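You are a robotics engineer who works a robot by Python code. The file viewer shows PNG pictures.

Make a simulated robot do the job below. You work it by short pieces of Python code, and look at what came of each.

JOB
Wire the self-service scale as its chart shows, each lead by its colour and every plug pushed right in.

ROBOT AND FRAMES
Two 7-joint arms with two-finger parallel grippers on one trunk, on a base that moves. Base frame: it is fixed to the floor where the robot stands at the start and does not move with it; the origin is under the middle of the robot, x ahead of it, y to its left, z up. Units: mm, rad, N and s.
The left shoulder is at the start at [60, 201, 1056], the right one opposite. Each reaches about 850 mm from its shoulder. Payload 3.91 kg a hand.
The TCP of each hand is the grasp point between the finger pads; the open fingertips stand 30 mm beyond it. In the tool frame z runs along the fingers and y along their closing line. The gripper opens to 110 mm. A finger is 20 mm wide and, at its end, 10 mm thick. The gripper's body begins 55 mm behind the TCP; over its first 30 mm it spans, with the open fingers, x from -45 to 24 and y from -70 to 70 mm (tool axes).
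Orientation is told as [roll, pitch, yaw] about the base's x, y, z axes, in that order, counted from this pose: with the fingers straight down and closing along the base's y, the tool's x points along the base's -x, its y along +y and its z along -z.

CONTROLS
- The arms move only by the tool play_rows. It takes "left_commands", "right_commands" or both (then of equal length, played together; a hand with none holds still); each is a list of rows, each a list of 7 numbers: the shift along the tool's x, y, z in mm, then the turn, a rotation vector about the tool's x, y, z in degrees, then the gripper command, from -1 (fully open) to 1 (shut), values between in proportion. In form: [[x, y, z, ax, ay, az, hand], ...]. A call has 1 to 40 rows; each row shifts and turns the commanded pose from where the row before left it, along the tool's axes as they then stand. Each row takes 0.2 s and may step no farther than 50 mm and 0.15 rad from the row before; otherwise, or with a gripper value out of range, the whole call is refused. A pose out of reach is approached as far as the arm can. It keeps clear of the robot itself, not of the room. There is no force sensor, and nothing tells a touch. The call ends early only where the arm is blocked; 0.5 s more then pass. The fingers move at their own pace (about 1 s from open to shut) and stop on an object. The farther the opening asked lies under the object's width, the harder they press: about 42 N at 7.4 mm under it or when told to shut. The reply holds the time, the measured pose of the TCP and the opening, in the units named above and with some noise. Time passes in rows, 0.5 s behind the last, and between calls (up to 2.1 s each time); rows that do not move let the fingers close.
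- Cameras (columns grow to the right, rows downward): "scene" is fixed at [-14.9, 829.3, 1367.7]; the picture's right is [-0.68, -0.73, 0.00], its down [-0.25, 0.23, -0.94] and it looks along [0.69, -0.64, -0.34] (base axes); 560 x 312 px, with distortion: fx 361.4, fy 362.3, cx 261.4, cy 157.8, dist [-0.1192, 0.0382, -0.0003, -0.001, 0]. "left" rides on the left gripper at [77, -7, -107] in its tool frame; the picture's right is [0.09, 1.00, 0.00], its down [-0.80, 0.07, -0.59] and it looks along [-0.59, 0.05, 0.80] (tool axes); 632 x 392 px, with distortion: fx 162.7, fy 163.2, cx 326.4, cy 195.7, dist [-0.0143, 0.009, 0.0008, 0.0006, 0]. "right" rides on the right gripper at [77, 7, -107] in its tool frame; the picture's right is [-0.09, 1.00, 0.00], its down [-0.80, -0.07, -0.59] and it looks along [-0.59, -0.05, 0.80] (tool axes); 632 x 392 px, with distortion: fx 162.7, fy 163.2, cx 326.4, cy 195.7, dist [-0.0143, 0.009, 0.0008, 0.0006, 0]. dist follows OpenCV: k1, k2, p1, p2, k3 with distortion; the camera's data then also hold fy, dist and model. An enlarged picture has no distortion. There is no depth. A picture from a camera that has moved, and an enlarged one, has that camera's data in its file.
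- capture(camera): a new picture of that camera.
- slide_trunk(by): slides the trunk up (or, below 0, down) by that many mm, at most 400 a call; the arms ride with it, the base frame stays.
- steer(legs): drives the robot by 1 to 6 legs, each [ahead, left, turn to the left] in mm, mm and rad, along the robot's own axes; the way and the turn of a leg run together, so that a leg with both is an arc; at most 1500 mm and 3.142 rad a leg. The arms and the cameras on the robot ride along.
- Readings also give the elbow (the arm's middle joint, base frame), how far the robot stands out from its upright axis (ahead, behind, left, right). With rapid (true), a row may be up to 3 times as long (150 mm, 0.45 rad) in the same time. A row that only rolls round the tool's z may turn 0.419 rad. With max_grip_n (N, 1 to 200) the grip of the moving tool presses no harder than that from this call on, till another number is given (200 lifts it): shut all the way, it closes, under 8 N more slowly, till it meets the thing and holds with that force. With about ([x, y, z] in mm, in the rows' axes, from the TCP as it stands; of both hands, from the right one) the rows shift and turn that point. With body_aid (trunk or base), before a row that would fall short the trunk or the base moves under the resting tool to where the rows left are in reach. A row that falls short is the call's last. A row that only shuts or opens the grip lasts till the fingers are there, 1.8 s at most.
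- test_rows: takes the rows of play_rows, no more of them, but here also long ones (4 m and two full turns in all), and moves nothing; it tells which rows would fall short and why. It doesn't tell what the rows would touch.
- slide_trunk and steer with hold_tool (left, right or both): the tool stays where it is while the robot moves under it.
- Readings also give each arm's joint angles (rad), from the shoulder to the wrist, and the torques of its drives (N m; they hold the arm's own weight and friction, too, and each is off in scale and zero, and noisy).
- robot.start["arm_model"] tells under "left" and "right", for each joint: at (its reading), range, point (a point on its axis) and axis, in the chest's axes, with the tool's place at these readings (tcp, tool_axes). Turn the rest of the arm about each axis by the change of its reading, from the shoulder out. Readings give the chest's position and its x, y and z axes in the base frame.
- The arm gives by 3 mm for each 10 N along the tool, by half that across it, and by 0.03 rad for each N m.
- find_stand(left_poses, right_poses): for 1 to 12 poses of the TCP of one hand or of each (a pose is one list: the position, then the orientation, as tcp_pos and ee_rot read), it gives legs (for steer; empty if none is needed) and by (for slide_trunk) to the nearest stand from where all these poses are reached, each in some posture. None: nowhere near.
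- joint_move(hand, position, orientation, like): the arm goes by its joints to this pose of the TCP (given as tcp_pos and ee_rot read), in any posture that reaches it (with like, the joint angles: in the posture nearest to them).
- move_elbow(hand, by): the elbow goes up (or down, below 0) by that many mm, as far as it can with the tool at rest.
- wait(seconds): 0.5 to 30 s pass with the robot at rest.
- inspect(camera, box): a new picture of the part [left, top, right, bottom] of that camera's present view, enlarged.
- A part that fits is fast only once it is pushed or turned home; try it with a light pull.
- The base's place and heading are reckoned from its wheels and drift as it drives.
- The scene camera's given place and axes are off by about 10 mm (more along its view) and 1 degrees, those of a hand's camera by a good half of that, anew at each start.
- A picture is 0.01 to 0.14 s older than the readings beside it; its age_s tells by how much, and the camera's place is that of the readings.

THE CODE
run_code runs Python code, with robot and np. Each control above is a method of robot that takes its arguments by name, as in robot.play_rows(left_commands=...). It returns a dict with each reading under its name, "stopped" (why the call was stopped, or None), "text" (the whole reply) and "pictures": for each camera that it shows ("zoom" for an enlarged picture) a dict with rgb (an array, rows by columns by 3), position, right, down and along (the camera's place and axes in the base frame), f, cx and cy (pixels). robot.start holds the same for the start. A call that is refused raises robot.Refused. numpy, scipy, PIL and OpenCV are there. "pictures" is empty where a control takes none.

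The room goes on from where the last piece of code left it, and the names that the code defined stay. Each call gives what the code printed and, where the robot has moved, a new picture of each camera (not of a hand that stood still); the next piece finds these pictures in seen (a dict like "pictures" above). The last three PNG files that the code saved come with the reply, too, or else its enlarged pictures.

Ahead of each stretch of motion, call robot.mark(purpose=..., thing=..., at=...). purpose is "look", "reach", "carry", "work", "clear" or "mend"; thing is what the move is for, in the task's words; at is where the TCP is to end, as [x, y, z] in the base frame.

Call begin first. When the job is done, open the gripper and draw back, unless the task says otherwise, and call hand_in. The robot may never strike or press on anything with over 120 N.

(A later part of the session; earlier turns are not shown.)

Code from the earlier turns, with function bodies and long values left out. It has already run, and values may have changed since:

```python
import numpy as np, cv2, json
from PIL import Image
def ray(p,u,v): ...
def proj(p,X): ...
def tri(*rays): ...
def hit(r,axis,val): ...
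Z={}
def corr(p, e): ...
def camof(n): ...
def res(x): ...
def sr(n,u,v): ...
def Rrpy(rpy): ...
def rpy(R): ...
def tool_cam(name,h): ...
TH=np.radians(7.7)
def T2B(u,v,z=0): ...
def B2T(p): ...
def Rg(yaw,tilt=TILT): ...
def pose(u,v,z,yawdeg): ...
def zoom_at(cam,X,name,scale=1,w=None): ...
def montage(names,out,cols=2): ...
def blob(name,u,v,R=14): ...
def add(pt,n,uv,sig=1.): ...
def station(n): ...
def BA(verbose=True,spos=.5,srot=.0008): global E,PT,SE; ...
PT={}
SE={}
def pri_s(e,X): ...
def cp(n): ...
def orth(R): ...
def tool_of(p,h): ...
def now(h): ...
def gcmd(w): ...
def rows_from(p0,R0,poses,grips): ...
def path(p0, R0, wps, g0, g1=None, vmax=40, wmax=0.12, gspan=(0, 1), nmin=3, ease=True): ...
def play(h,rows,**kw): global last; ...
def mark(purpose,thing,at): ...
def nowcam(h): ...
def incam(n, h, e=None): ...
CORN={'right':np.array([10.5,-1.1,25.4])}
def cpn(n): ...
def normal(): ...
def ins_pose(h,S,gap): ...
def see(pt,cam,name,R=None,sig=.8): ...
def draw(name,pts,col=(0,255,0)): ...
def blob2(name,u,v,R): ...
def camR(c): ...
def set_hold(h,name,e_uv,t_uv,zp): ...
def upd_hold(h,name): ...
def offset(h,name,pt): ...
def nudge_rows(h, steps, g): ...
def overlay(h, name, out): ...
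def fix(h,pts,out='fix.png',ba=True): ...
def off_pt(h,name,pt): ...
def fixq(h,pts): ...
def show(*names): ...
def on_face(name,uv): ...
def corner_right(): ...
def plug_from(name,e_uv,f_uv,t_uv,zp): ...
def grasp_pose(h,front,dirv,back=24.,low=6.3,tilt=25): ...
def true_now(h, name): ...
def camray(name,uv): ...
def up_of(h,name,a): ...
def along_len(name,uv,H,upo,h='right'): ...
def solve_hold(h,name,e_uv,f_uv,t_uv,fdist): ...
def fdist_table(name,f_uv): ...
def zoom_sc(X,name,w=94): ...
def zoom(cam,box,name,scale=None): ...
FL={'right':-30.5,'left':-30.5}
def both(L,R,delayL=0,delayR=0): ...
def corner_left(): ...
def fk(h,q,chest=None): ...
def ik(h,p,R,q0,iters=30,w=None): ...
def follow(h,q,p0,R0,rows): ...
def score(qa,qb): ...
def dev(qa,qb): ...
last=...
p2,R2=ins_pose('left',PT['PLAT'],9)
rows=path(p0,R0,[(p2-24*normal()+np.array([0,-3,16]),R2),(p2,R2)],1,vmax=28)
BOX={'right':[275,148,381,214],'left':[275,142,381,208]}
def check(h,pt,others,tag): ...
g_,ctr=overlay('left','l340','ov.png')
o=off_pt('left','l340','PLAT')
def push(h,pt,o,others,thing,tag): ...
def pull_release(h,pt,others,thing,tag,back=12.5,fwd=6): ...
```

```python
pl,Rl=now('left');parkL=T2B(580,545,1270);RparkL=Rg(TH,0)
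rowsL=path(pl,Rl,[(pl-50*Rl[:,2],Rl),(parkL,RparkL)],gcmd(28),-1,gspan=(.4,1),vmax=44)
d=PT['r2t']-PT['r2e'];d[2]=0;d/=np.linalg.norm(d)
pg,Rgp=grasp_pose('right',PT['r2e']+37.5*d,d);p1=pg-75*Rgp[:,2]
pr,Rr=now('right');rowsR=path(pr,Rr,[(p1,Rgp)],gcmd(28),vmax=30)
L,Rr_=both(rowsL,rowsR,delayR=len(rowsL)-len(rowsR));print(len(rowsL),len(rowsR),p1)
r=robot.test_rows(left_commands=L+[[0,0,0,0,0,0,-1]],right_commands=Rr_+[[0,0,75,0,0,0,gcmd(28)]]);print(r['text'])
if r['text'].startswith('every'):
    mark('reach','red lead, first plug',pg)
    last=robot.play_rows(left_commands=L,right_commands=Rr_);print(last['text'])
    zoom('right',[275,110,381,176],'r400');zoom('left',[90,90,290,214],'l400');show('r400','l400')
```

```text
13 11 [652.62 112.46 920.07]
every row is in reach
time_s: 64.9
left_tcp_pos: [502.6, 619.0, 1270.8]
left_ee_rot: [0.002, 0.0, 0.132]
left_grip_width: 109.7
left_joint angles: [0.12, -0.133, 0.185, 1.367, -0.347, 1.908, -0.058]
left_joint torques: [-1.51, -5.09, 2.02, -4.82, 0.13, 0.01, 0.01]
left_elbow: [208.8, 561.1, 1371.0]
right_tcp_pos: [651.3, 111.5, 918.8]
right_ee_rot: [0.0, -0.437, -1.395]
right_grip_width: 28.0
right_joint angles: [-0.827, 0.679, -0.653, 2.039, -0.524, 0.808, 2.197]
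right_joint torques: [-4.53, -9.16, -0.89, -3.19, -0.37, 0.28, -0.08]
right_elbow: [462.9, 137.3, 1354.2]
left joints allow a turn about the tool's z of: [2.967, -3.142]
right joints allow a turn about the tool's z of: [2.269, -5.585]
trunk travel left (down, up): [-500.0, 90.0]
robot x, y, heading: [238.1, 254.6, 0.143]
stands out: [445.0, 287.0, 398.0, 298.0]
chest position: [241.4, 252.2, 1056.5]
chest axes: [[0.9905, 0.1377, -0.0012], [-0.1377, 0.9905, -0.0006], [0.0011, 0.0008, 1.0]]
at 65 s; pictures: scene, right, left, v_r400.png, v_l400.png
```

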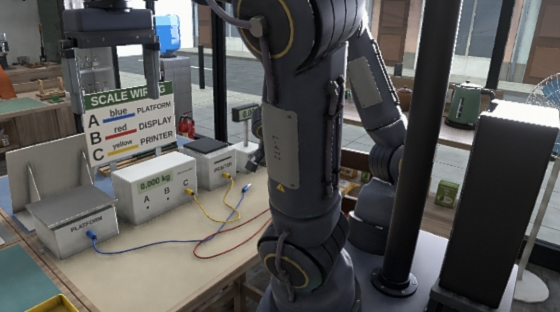

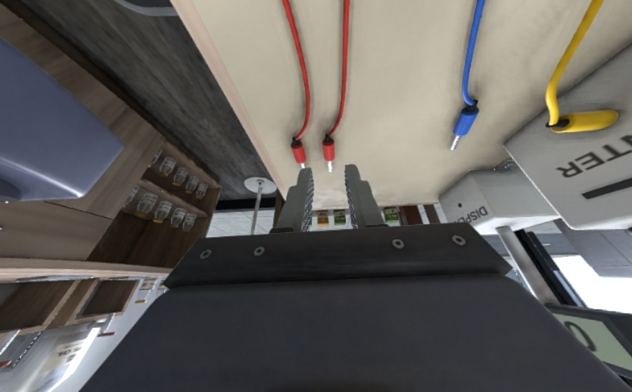

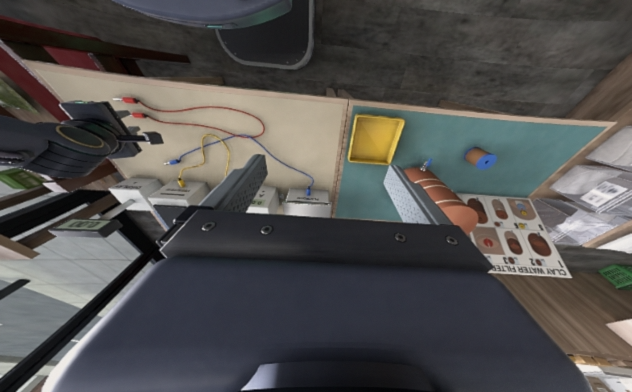

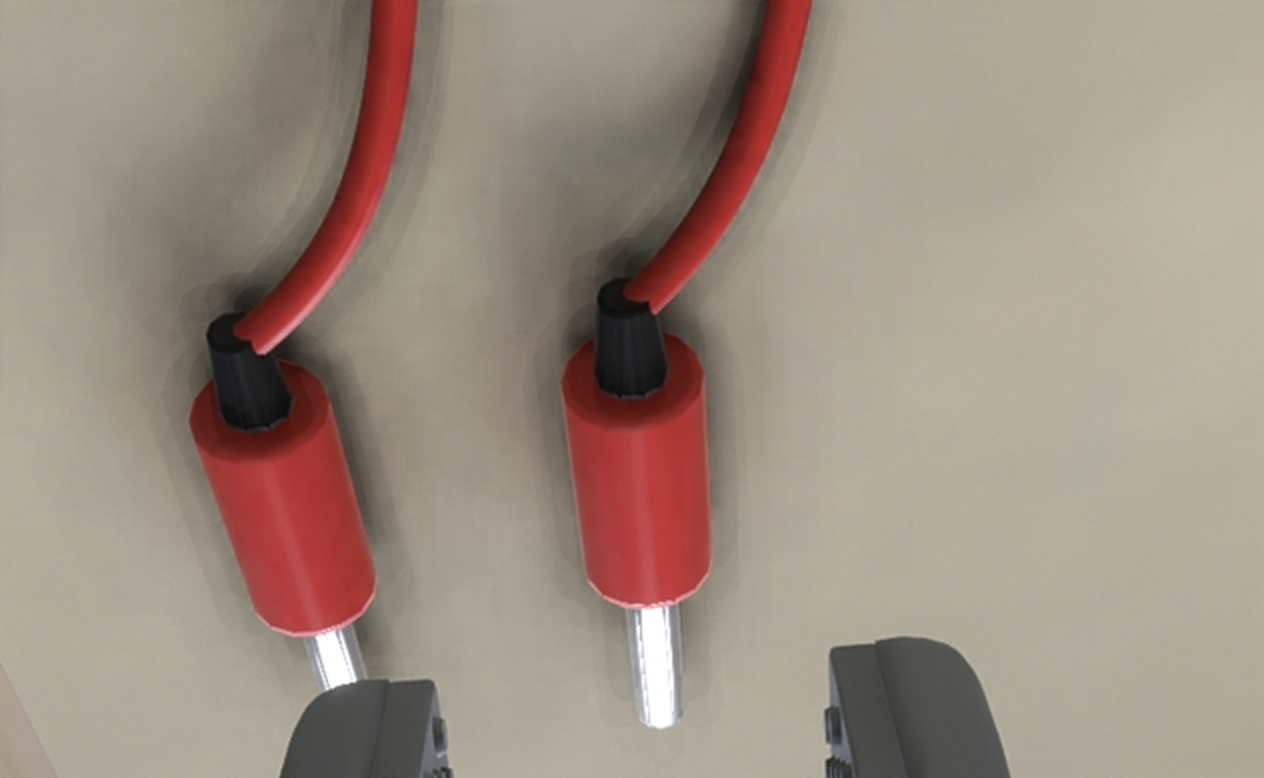

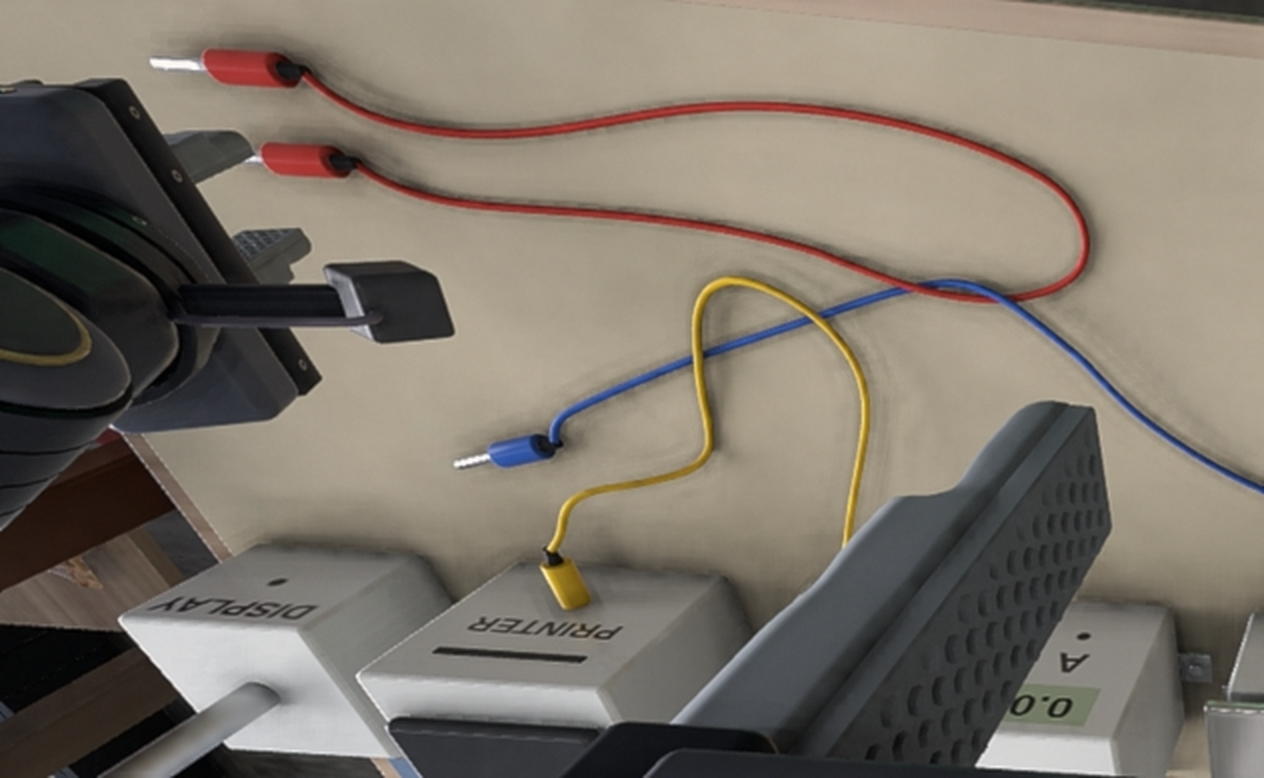

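```python
add('r1e','r400',(229/2,332/2),1.2);add('r2e','r400',(622/2,298/2),1.2)
BA(verbose=False,spos=.9,srot=.0012);print(SE[station('r400')])
ZP=float(np.mean([PT[k][2] for k in('y2e','y1e','r1e','r2e','b1e')]));CORN['right']=corner_right();print(ZP,CORN)
e,f,t=plug_from('r400',(622/2,298/2),(650/2,607/2),(659/2,721/2),ZP);print(PT['r2e'],PT['r2t'])
pg,Rgp=grasp_pose('right',f,t-e,low=6.0);p0,R0=true_now('right','r400');print(p0,now('right')[0],pg,R0.T@(pg-p0),np.degrees(rpy(Rgp)))
assert abs(np.linalg.norm(t-e)-68)<1.5 and np.abs((R0.T@(pg-p0))[:2]).max()<5
mark('reach','red lead, first plug',pg)
play('right',path(p0,R0,[(pg,Rgp)],gcmd(28),vmax=22)+[[0,0,0,0,0,0,gcmd(28)],[0,0,0,0,0,0,1]])
zoom('right',BOX['right'],'r410');zoom('right',[240,148,346,214],'r411');show('r410','r411')
```

```text
[-0.31 -0.25  0.1   0.   -0.   -0.  ]
828.783821977343 {'right': array([ 8.92,  0.61, 28.59]), 'left': array([10.31,  0.68, 28.48])}
e [657.44  90.79 828.78] f [664.08  54.26 836.28] t [669.1   23.78 828.78] lens 37.11972074050439 68.01005952121288
[657.38  90.66 828.61] [668.9   23.44 828.32]
[652.65 112.54 919.09] [652.96 112.53 919.37] [658.68  81.74 852.46] [-0.16  0.62 73.64] [  0.   -25.   -80.13]
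stopped None t 67.4 tcp [657.6  79.5 852.5] cam-tcp [658.49  80.74 851.76] rpy [  0.1  -24.9  -80.53] w 13.0 
 q [-0.698, 0.852, -0.677, 2.07, -0.555, 0.553, 2.222] tq [-4.56, -10.19, -1.2, -1.98, -0.24, 0.31, -0.03] elbow [509.0, 163.5, 1319.0]
at 67 s; pictures: scene, right, v_r410.png, v_r411.png
```

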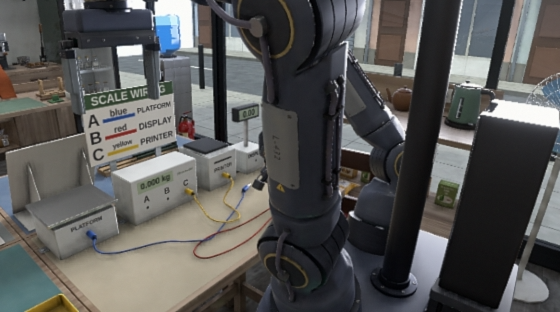

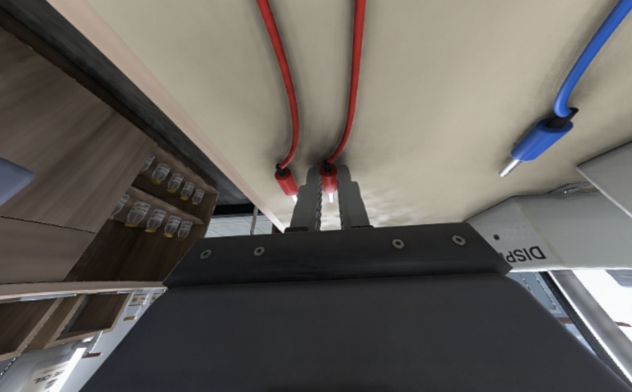

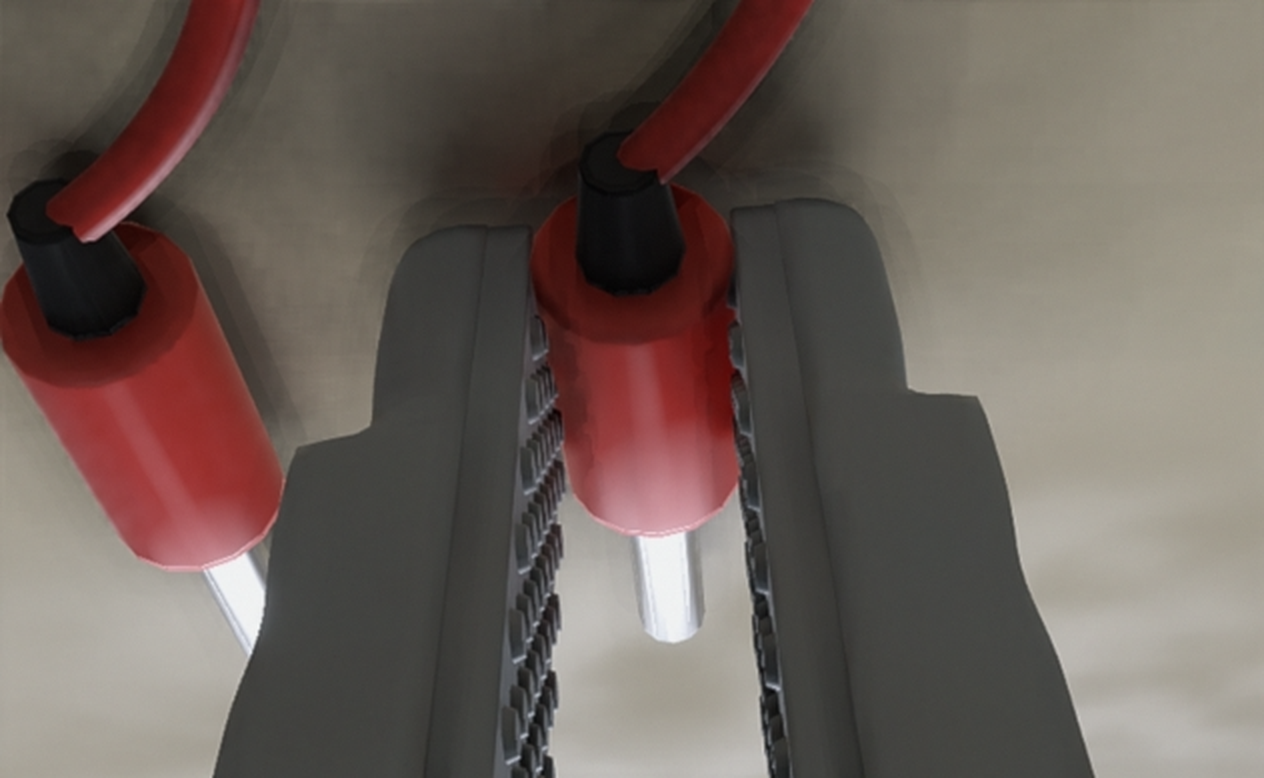

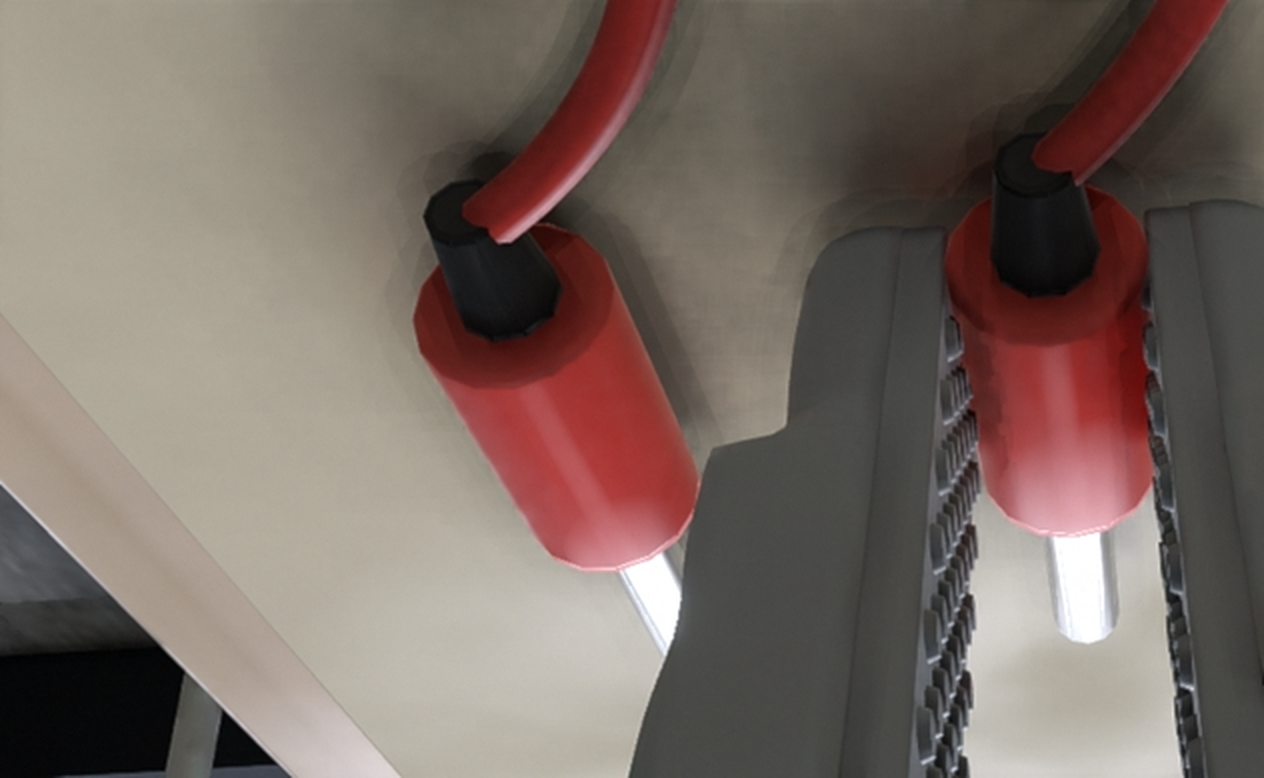

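```python
add('r1e','r411',(460/2,212/2),1.2);nm=fix('right',['DIS']);fd=fdist_table('r410',(326,268.5));print(fd,np.degrees(rpy(true_now('right','r410')[1])))
solve_hold('right','r410',(616/2,163/2),(652/2,537/2),(673/2,642/2),(fd-.7+155.8)/2)
p2,R2=ins_pose('right',PT['B'],8.5);p0,R0=now('right')
wps=[(p0+np.array([0,8,35]),R0),(T2B(685,120,970),Rg(np.radians(-50))),(T2B(740,270,965),Rg(np.radians(-8))),(p2-24*normal()+np.array([0,2,10]),R2),(p2,R2)]
rows=path(p0,R0,wps,1,vmax=32)
r=robot.test_rows(right_commands=rows+[list(np.r_[R2.T@normal()*45,0,0,0,1])]);print(len(rows),r['text'])
if r['text'].startswith('every'):
    mark('carry','red lead, plug for B',p2);play('right',rows)
    o=check('right','B',['A','PLAT'][:1]+['DIS'],'420')
```

```text
DIS d px [-4.47 -4.08] 757
157.78708838582975 [  0.13 -24.92 -80.55]
res [-0.13 -0.3   0.84  0.67 -0.21 -0.36  0.11] tip [-42.44   0.32  45.11] e [19.03  0.19 16.03] pitch 25.317872889650157 yaw 0.11478539034021358
18 every row is in reach
stopped None t 71.5 tcp [787.  367.3 886.5] cam-tcp [785.71 368.01 886.91] rpy [ -0.1  -25.27   7.8 ] w 13.0 
 q [-0.634, 1.004, -0.18, 1.503, -0.749, 0.546, 1.107] tq [-5.49, -15.78, 1.05, -4.86, -0.22, -0.11, -0.05] elbow [539.8, 185.2, 1283.0]
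A d px [ 7.29 -4.01] 1067
DIS d px [-5.38 -4.63] 746
axis off (left,up) deg [ 0.11 -0.03]
gap,left,up [ 9.42  0.1  -1.17]
at 71 s; pictures: scene, right, fix.png, ov.png, chk.png
```

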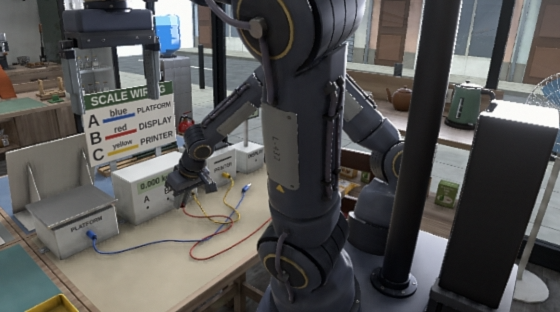

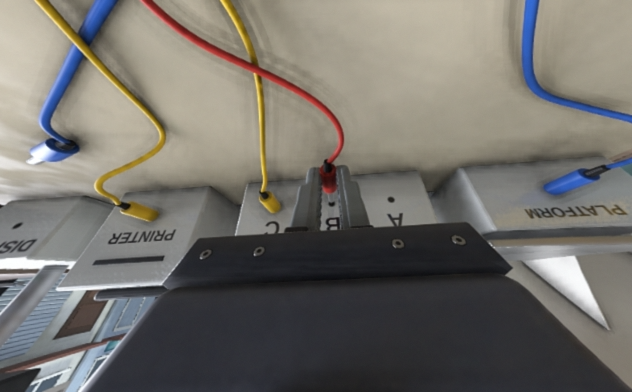

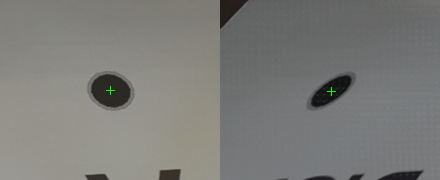

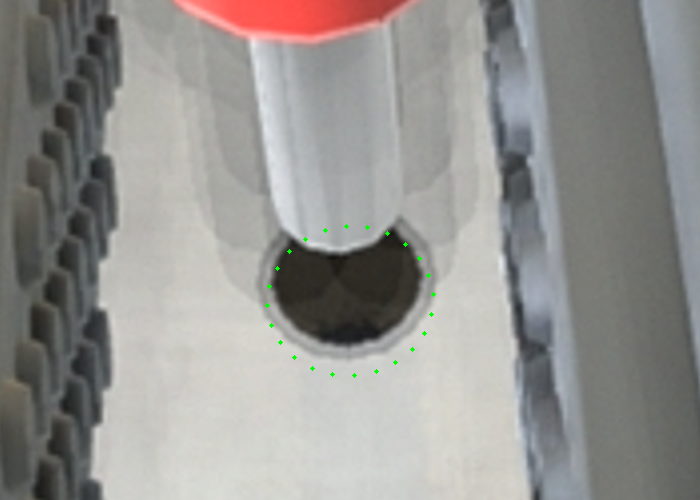

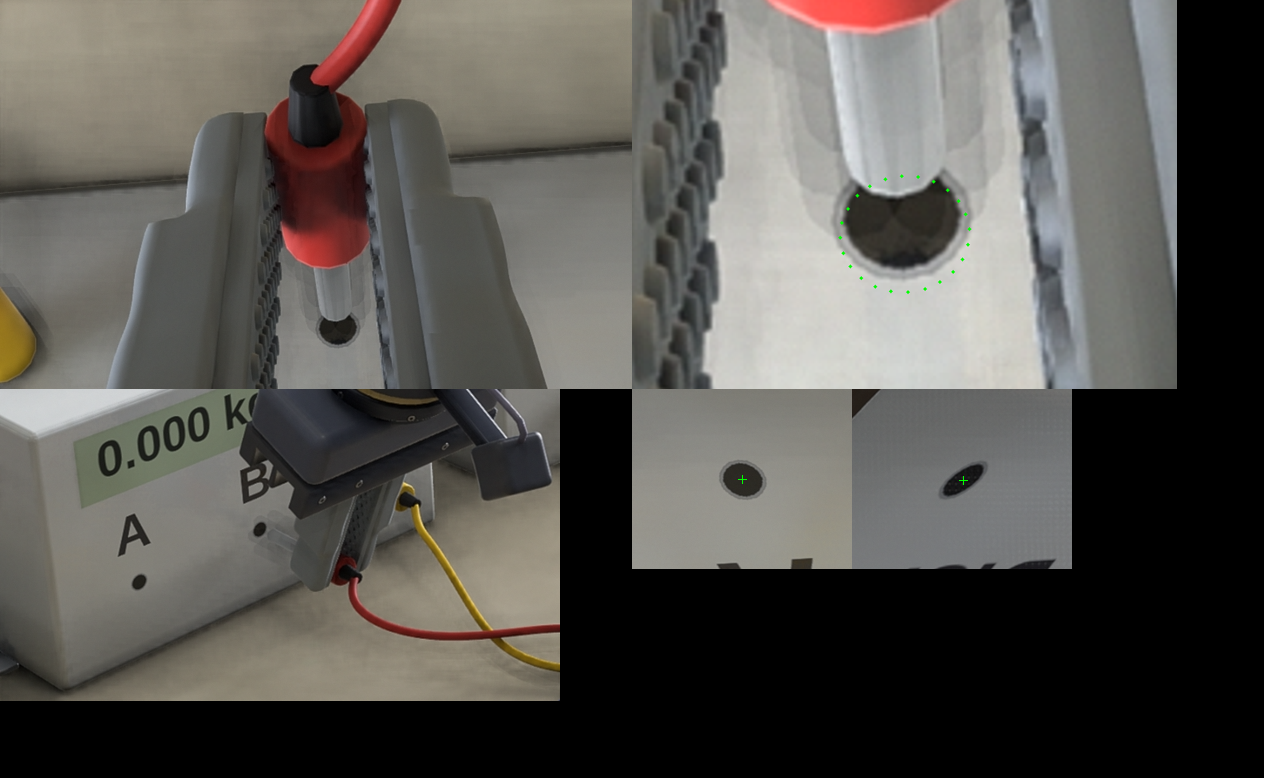

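```python
o=np.array([9.4,-.2,-1.1])
def push(h,pt,o,others,thing,tag):
    p,R=now(h);n=normal();t0=last[h+'_joint torques'][5]
    mark('work',thing,p+(o[0]+30.5)*n)
    g=o[0];a=max(g-3,1)
    play(h,nudge_rows(h,[(a*.4,o[1]*.8,o[2]*.8),(a*.6,o[1]*.2,o[2]*.2),(g-a+1,0,0),(4,0,0),(4,0,0)],1))
    zoom(h,BOX[h],h[0]+tag+'a');nm=fix(h,others) if others else h[0]+tag+'a';o1=off_pt(h,nm,pt);dt=last[h+'_joint torques'][5]-t0
    print('started',o1,'dtq',dt)
    if o1[0]>-6 or abs(dt)>.9: print('NOT FREE');montage([h[0]+tag+'a'],'chk.png');return False
    rem=30.5-8.7+9.5
    play(h,nudge_rows(h,[(rem*f,0,0) for f in(.15,.24,.24,.17,.12,.08)],1))
    zoom(h,BOX[h],h[0]+tag+'b');nm=fix(h,others) if others else h[0]+tag+'b';o2=off_pt(h,nm,pt);print('pressed',o2,'dtq',last[h+'_joint torques'][5]-t0)
    zoom_sc(PT[pt]-20*n,'s'+tag+'b');montage([h[0]+tag+'a',h[0]+tag+'b','s'+tag+'b',np.array(Image.open('fix.png'))[:,:632]],'chk.png');return True
push('right','B',o,['A'],'red lead, plug into B','421')
print(2*proj(cp('s421b'),PT['B']-37.7*normal()),2*proj(cp('s421b'),PT['B']-39.7*normal()));show('s421b')
```

```text
stopped None t 72.8 tcp [805.4 368.7 885.6] cam-tcp [804.04 369.79 885.61] rpy [ -0.21 -25.36   7.72] w 13.0 
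 q [-0.599, 1.031, -0.161, 1.435, -0.735, 0.571, 1.061] tq [-5.98, -15.33, 0.74, -4.49, -0.27, -0.3, 0.0] elbow [549.9, 186.6, 1276.1]
A d px [ 0.43 -1.88] 1248
axis off (left,up) deg [-0.03  0.05]
started [-8.03  0.14 -0.04] dtq -0.19
stopped None t 74.3 tcp [826.  371.8 886.1] cam-tcp [825.39 372.17 886.99] rpy [ -0.42 -23.78   7.83] w 13.0 
 q [-0.524, 1.077, -0.086, 1.307, -0.723, 0.661, 0.977] tq [-2.6, -20.01, -2.2, -12.41, -2.26, -3.02, -0.06] elbow [571.4, 180.4, 1256.0]
A d px [-1.36 -2.29] 1481
axis off (left,up) deg [-0.01 -1.52]
pressed [-28.86   0.5    0.07] dtq -2.91
[614.95 327.61] [620.16 330.19]
at 74 s; pictures: scene, right, fix.png, chk.png, v_s421b.png
```

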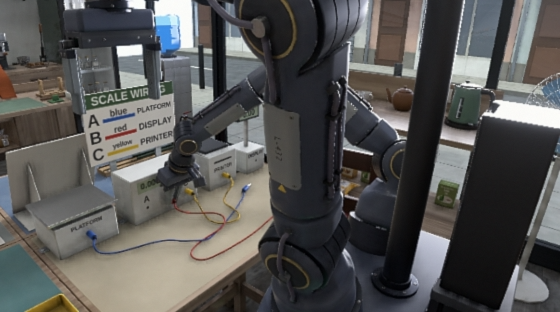

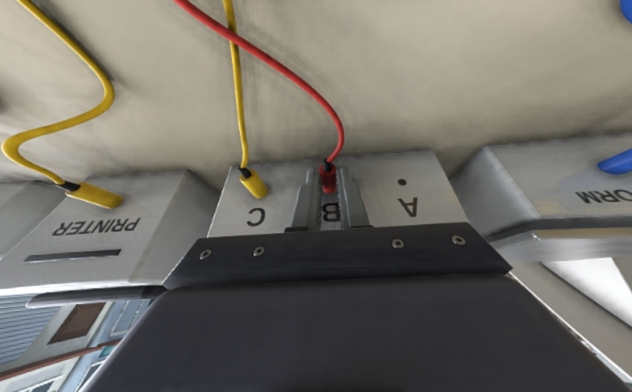

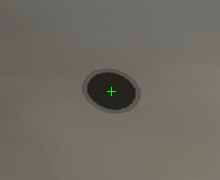

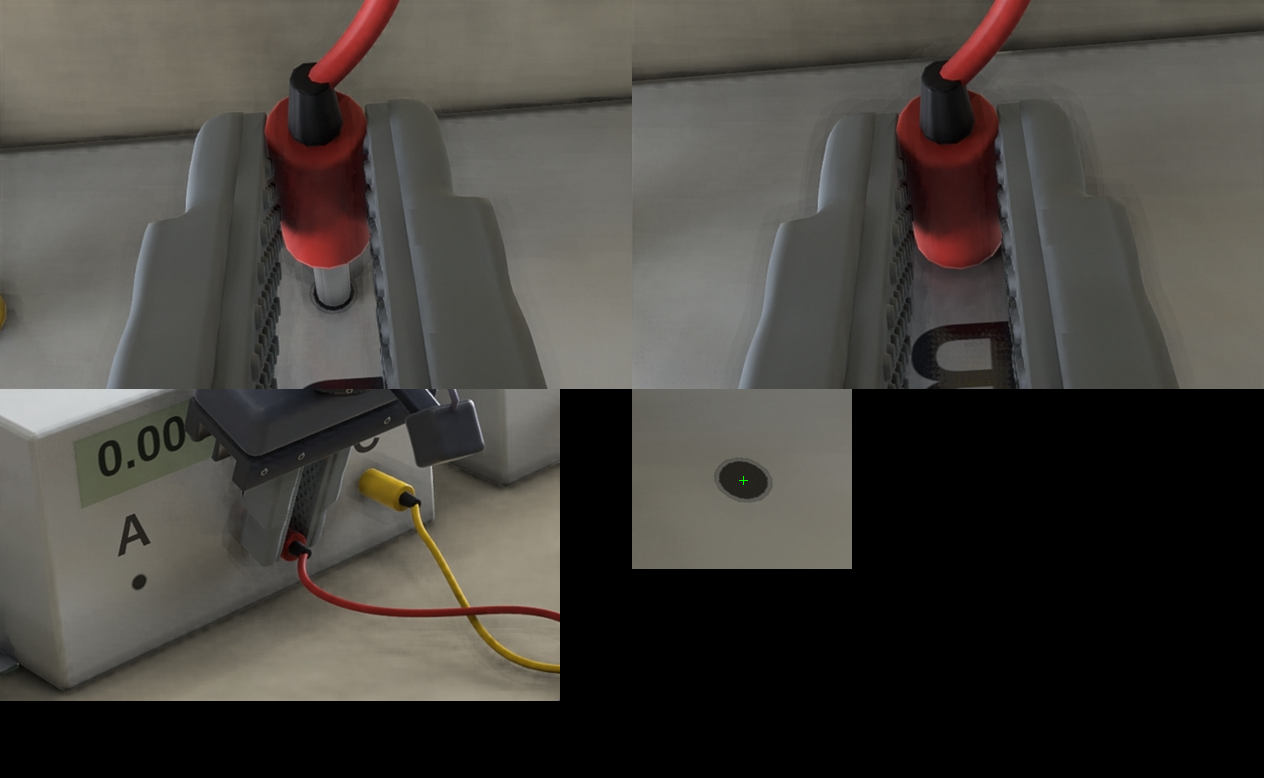

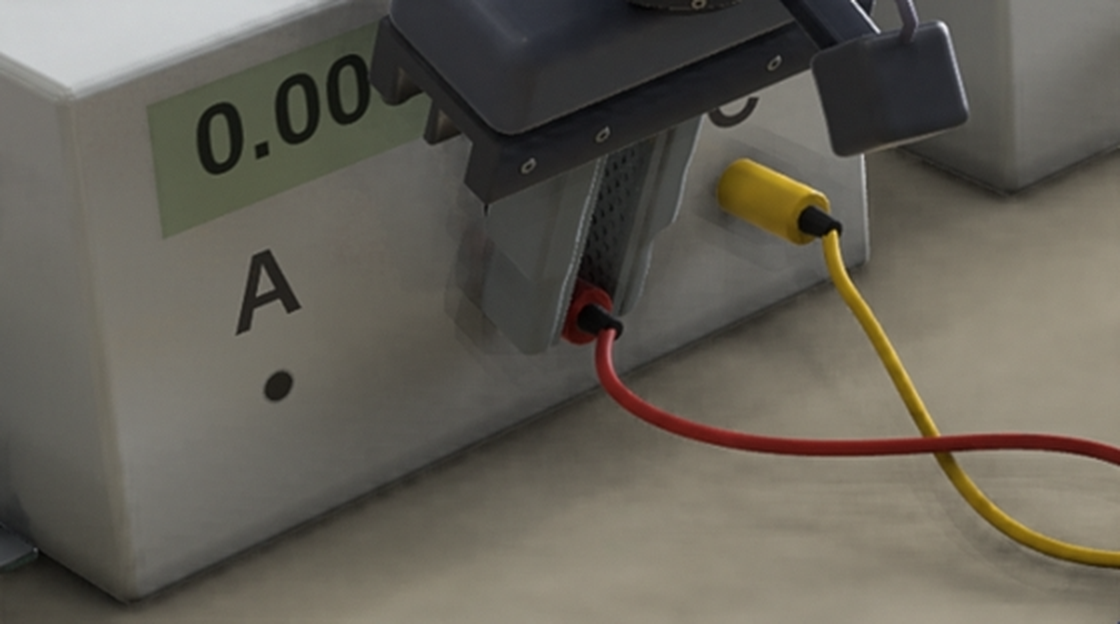

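```python
print(2*proj(cp('s421b'),PT['C']-37.7*normal()))
def letter_shift(a,b):
    A=Z[a]['rgb'].astype(np.float32).mean(2);B_=Z[b]['rgb'].astype(np.float32).mean(2)
    T=A[300:372,295:360];m=cv2.matchTemplate(B_[285:389,280:375],T,cv2.TM_CCOEFF_NORMED);y,x=np.unravel_index(m.argmax(),m.shape);return x-15,y-15,round(float(m.max()),2)
print('earlier pulls',letter_shift('r221b','r222c'),letter_shift('l341b','l342c'))
def pull_release(h,pt,thing,tagb,tag,back=13,fwd=6):
    mark('work',thing+', light pull',now(h)[0])
    play(h,nudge_rows(h,[(-back*.4,0,0),(-back*.4,0,0),(-back*.2,0,0)],1))
    zoom(h,BOX[h],h[0]+tag+'c');s=letter_shift(h[0]+tagb+'b',h[0]+tag+'c');print('letter shift',s)
    if s[1]>4 or s[2]<.7: print('MOVED?');montage([h[0]+tagb+'b',h[0]+tag+'c'],'chk.png');return False
    p,R=now(h);mark('clear',thing,p-45*R[:,2])
    play(h,nudge_rows(h,[(fwd*.6,0,0),(fwd*.4,0,0),(0,0,0),(0,0,0)],[1,1,1,gcmd(28)]))
    zoom(h,BOX[h],h[0]+tag+'d');zoom_sc(PT[pt]-20*normal(),'s'+tag+'d')
    montage([h[0]+tag+'c',h[0]+tag+'d','s'+tag+'d'],'chk.png');return True
pull_release('right','B','red lead, plug in B','421','422')
zoom('left',[105,85,275,191],'l422');zoom('scene',[170,165,290,270],'s422');show('l422','s422')
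```

```text
[833.9  228.04]
earlier pulls (np.int64(1), np.int64(1), 0.99) (np.int64(-1), np.int64(3), 0.98)
stopped None t 75.0 tcp [826.5 372.9 886. ] cam-tcp [826.21 371.63 886.67] rpy [ -0.14 -25.34   7.73] w 13.0 
 q [-0.545, 1.063, -0.113, 1.347, -0.742, 0.616, 1.018] tq [-6.2, -15.17, 1.66, -3.66, -0.12, -0.21, 0.03] elbow [565.7, 180.9, 1262.0]
letter shift (np.int64(1), np.int64(0), 0.98)
stopped None t 76.5 tcp [827.8 372.4 885.4] cam-tcp [829.02 372.67 885.68] rpy [  0.04 -25.45   7.58] w 28.3 
 q [-0.541, 1.07, -0.113, 1.335, -0.74, 0.614, 1.012] tq [-6.13, -16.99, 1.13, -4.64, -0.29, -0.24, 0.06] elbow [568.5, 182.4, 1259.8]
at 77 s; pictures: scene, right, chk.png, v_l422.png, v_s422.png
```

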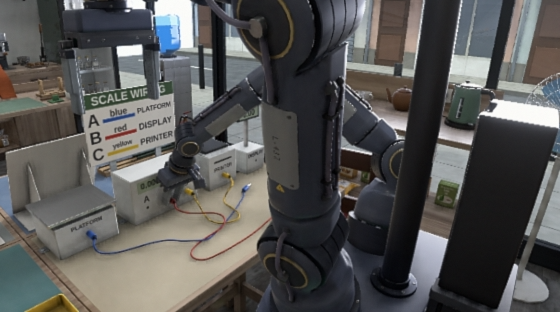

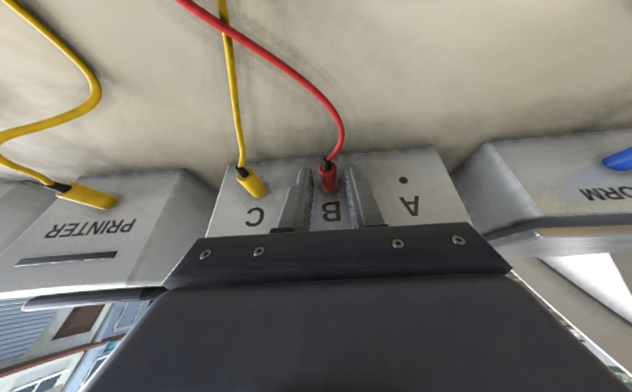

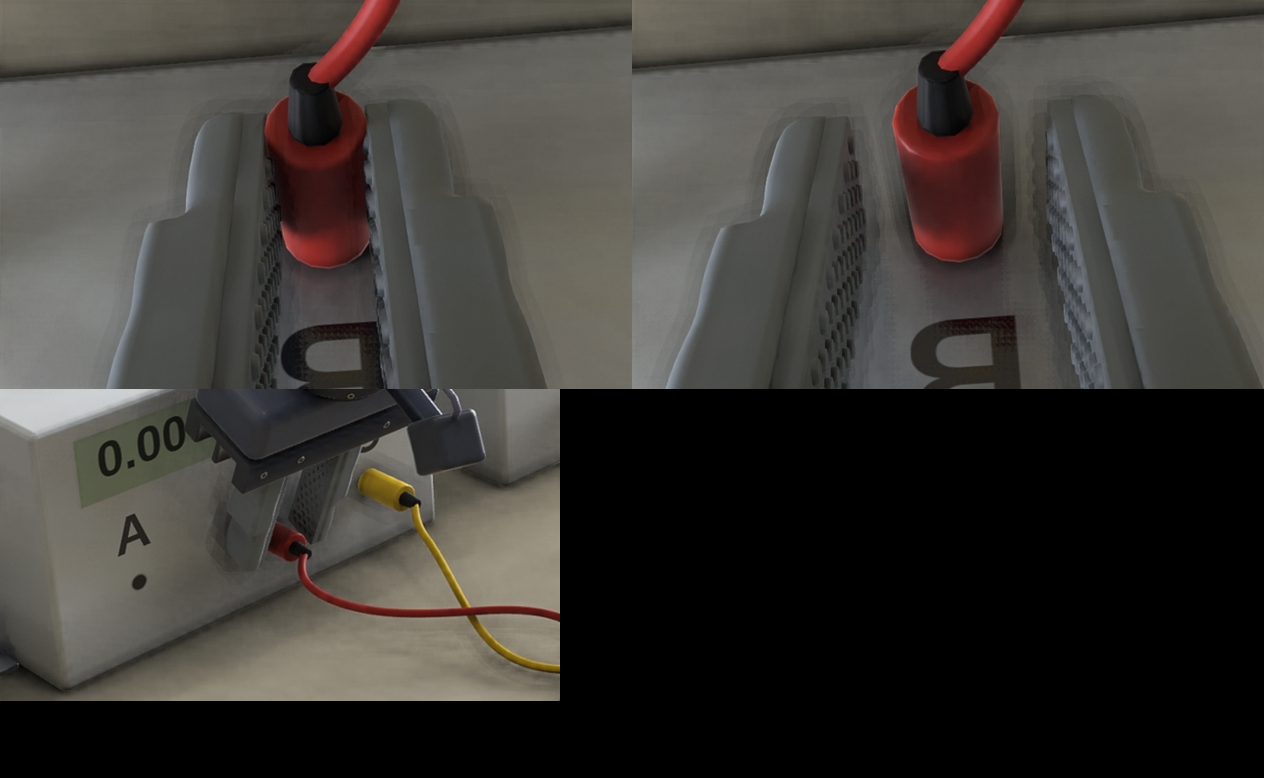

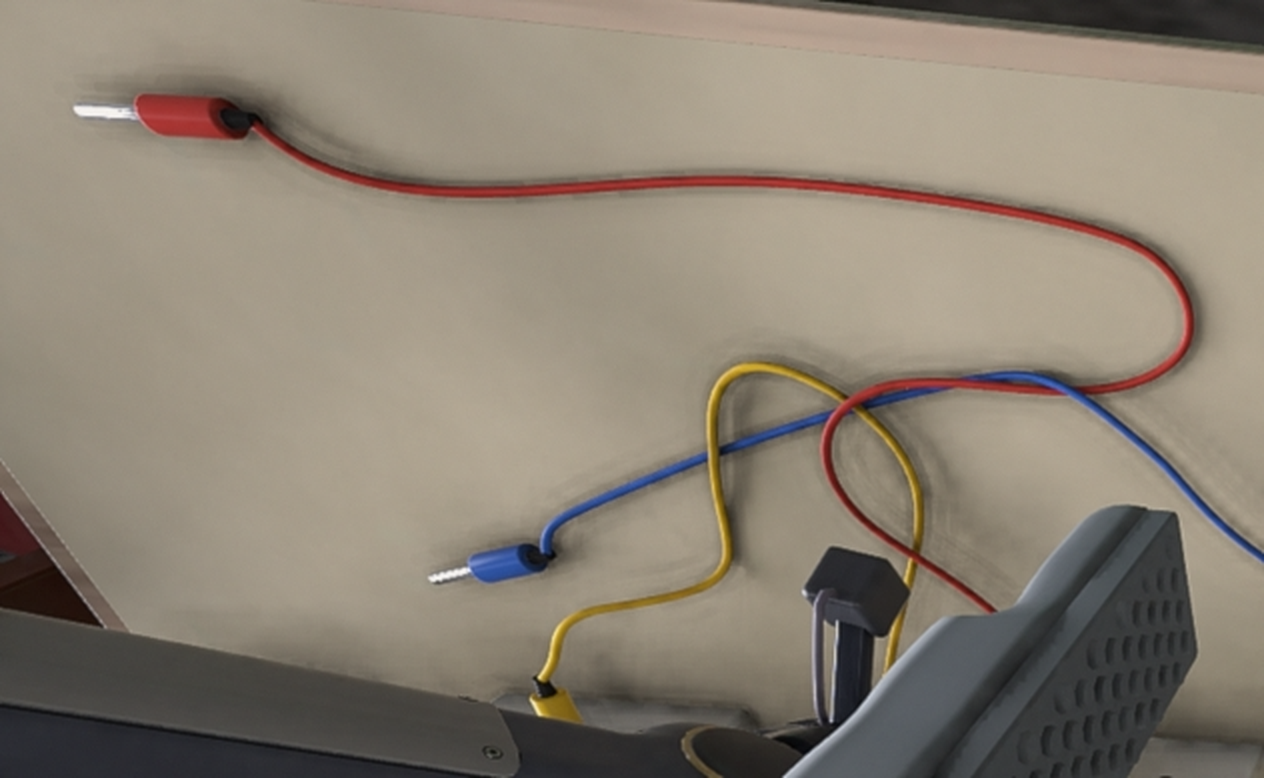

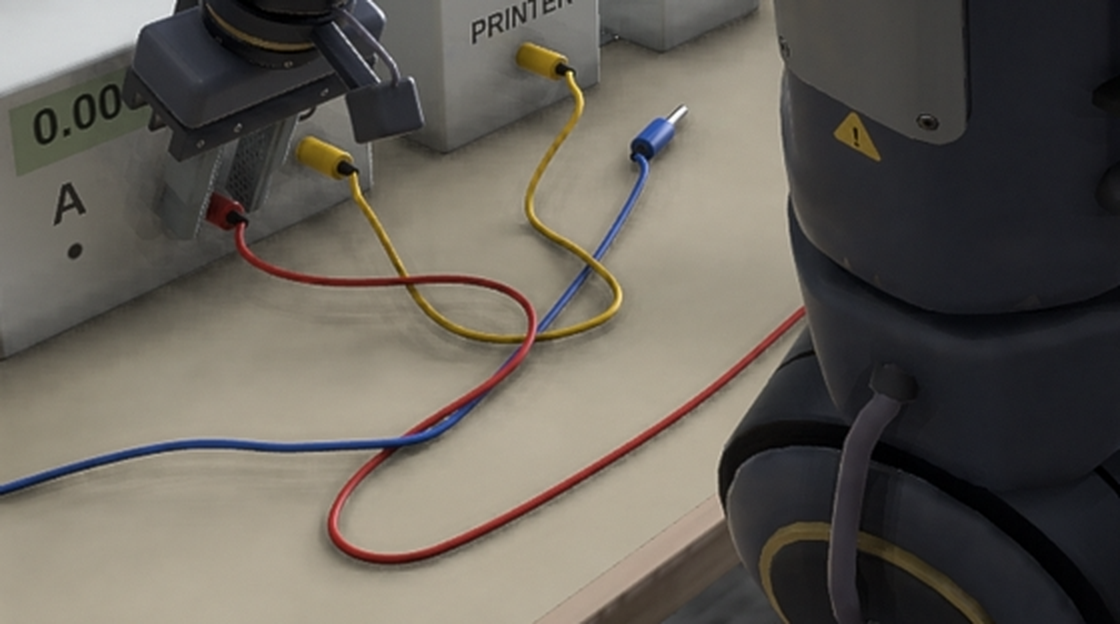

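```python
e=tri(ray(cp('l422'),553/2,556/2),ray(cp('s422'),637/2,157/2));t=tri(ray(cp('l422'),429/2,580/2),ray(cp('s422'),685/2,107/2));print(e,t)
e=hit(ray(cp('l422'),553/2,556/2),2,ZP);t=hit(ray(cp('l422'),429/2,580/2),2,ZP);print(B2T(e),B2T(t),np.linalg.norm(t-e))
d=(t-e)/np.linalg.norm(t-e);pg,Rgp=grasp_pose('right',e+37.5*d,d,low=6);p1=pg-65*Rgp[:,2]
print('yellow cable',[B2T(tri(ray(cp('l422'),a/2,b/2),ray(cp('s422'),c_/2,d_/2))[0]) for a,b,c_,d_ in[(560,625,580,105),(727,565,530,212)]])
p0,R0=now('right')
rows=path(p0,R0,[(p0-48*R0[:,2],R0),(T2B(800,150,950),Rg(np.radians(-30))),(p1,Rgp)],gcmd(28),vmax=36)
r=robot.test_rows(right_commands=rows+[[0,0,65,0,0,0,gcmd(28)]]);print(len(rows),r['text'],B2T(p1),np.degrees(rpy(Rgp)))
```

```text
(array([803.93, 134.23, 822.39]), [1.3, 1.3]) (array([829.94,  73.69, 825.71]), [0.1, 0.1])
[811.56  32.71 828.78] [830.52 -35.02 828.78] 70.33564909242845
yellow cable [array([833.26,  48.12, 858.21]), array([810.76, 113.21, 825.23])]
15 every row is in reach [806.13  49.85 911.37] [  0.   -25.   -66.66]
at 77 s; pictures: scene
```

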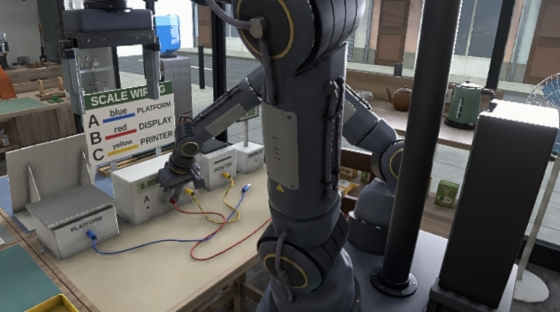

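```python
rows=path(p0,R0,[(p0-48*R0[:,2],R0),(T2B(800,150,950),Rg(np.radians(-30))),(p1,Rgp)],gcmd(28),gcmd(24.5),vmax=36,gspan=(.4,.5))
mark('reach','blue lead, second plug',pg)
play('right',rows)
zoom('right',[275,116,381,182],'r500');zoom('right',[300,60,480,172],'r501');zoom_sc(e+30*d,'s500',w=70);show('r500','r501','s500')
```

```text
stopped None t 80.0 tcp [792.3 156.7 912.6] cam-tcp [791.91 158.75 912.82] rpy [ -0.27 -25.36 -66.4 ] w 24.0 
 q [-0.592, 0.902, -0.501, 1.539, -0.503, 0.909, 1.868] tq [-6.0, -14.22, -0.47, -4.13, -0.45, 0.07, -0.02] elbow [535.6, 157.5, 1302.9]
at 80 s; pictures: scene, right, v_r500.png, v_r501.png, v_s500.png
```

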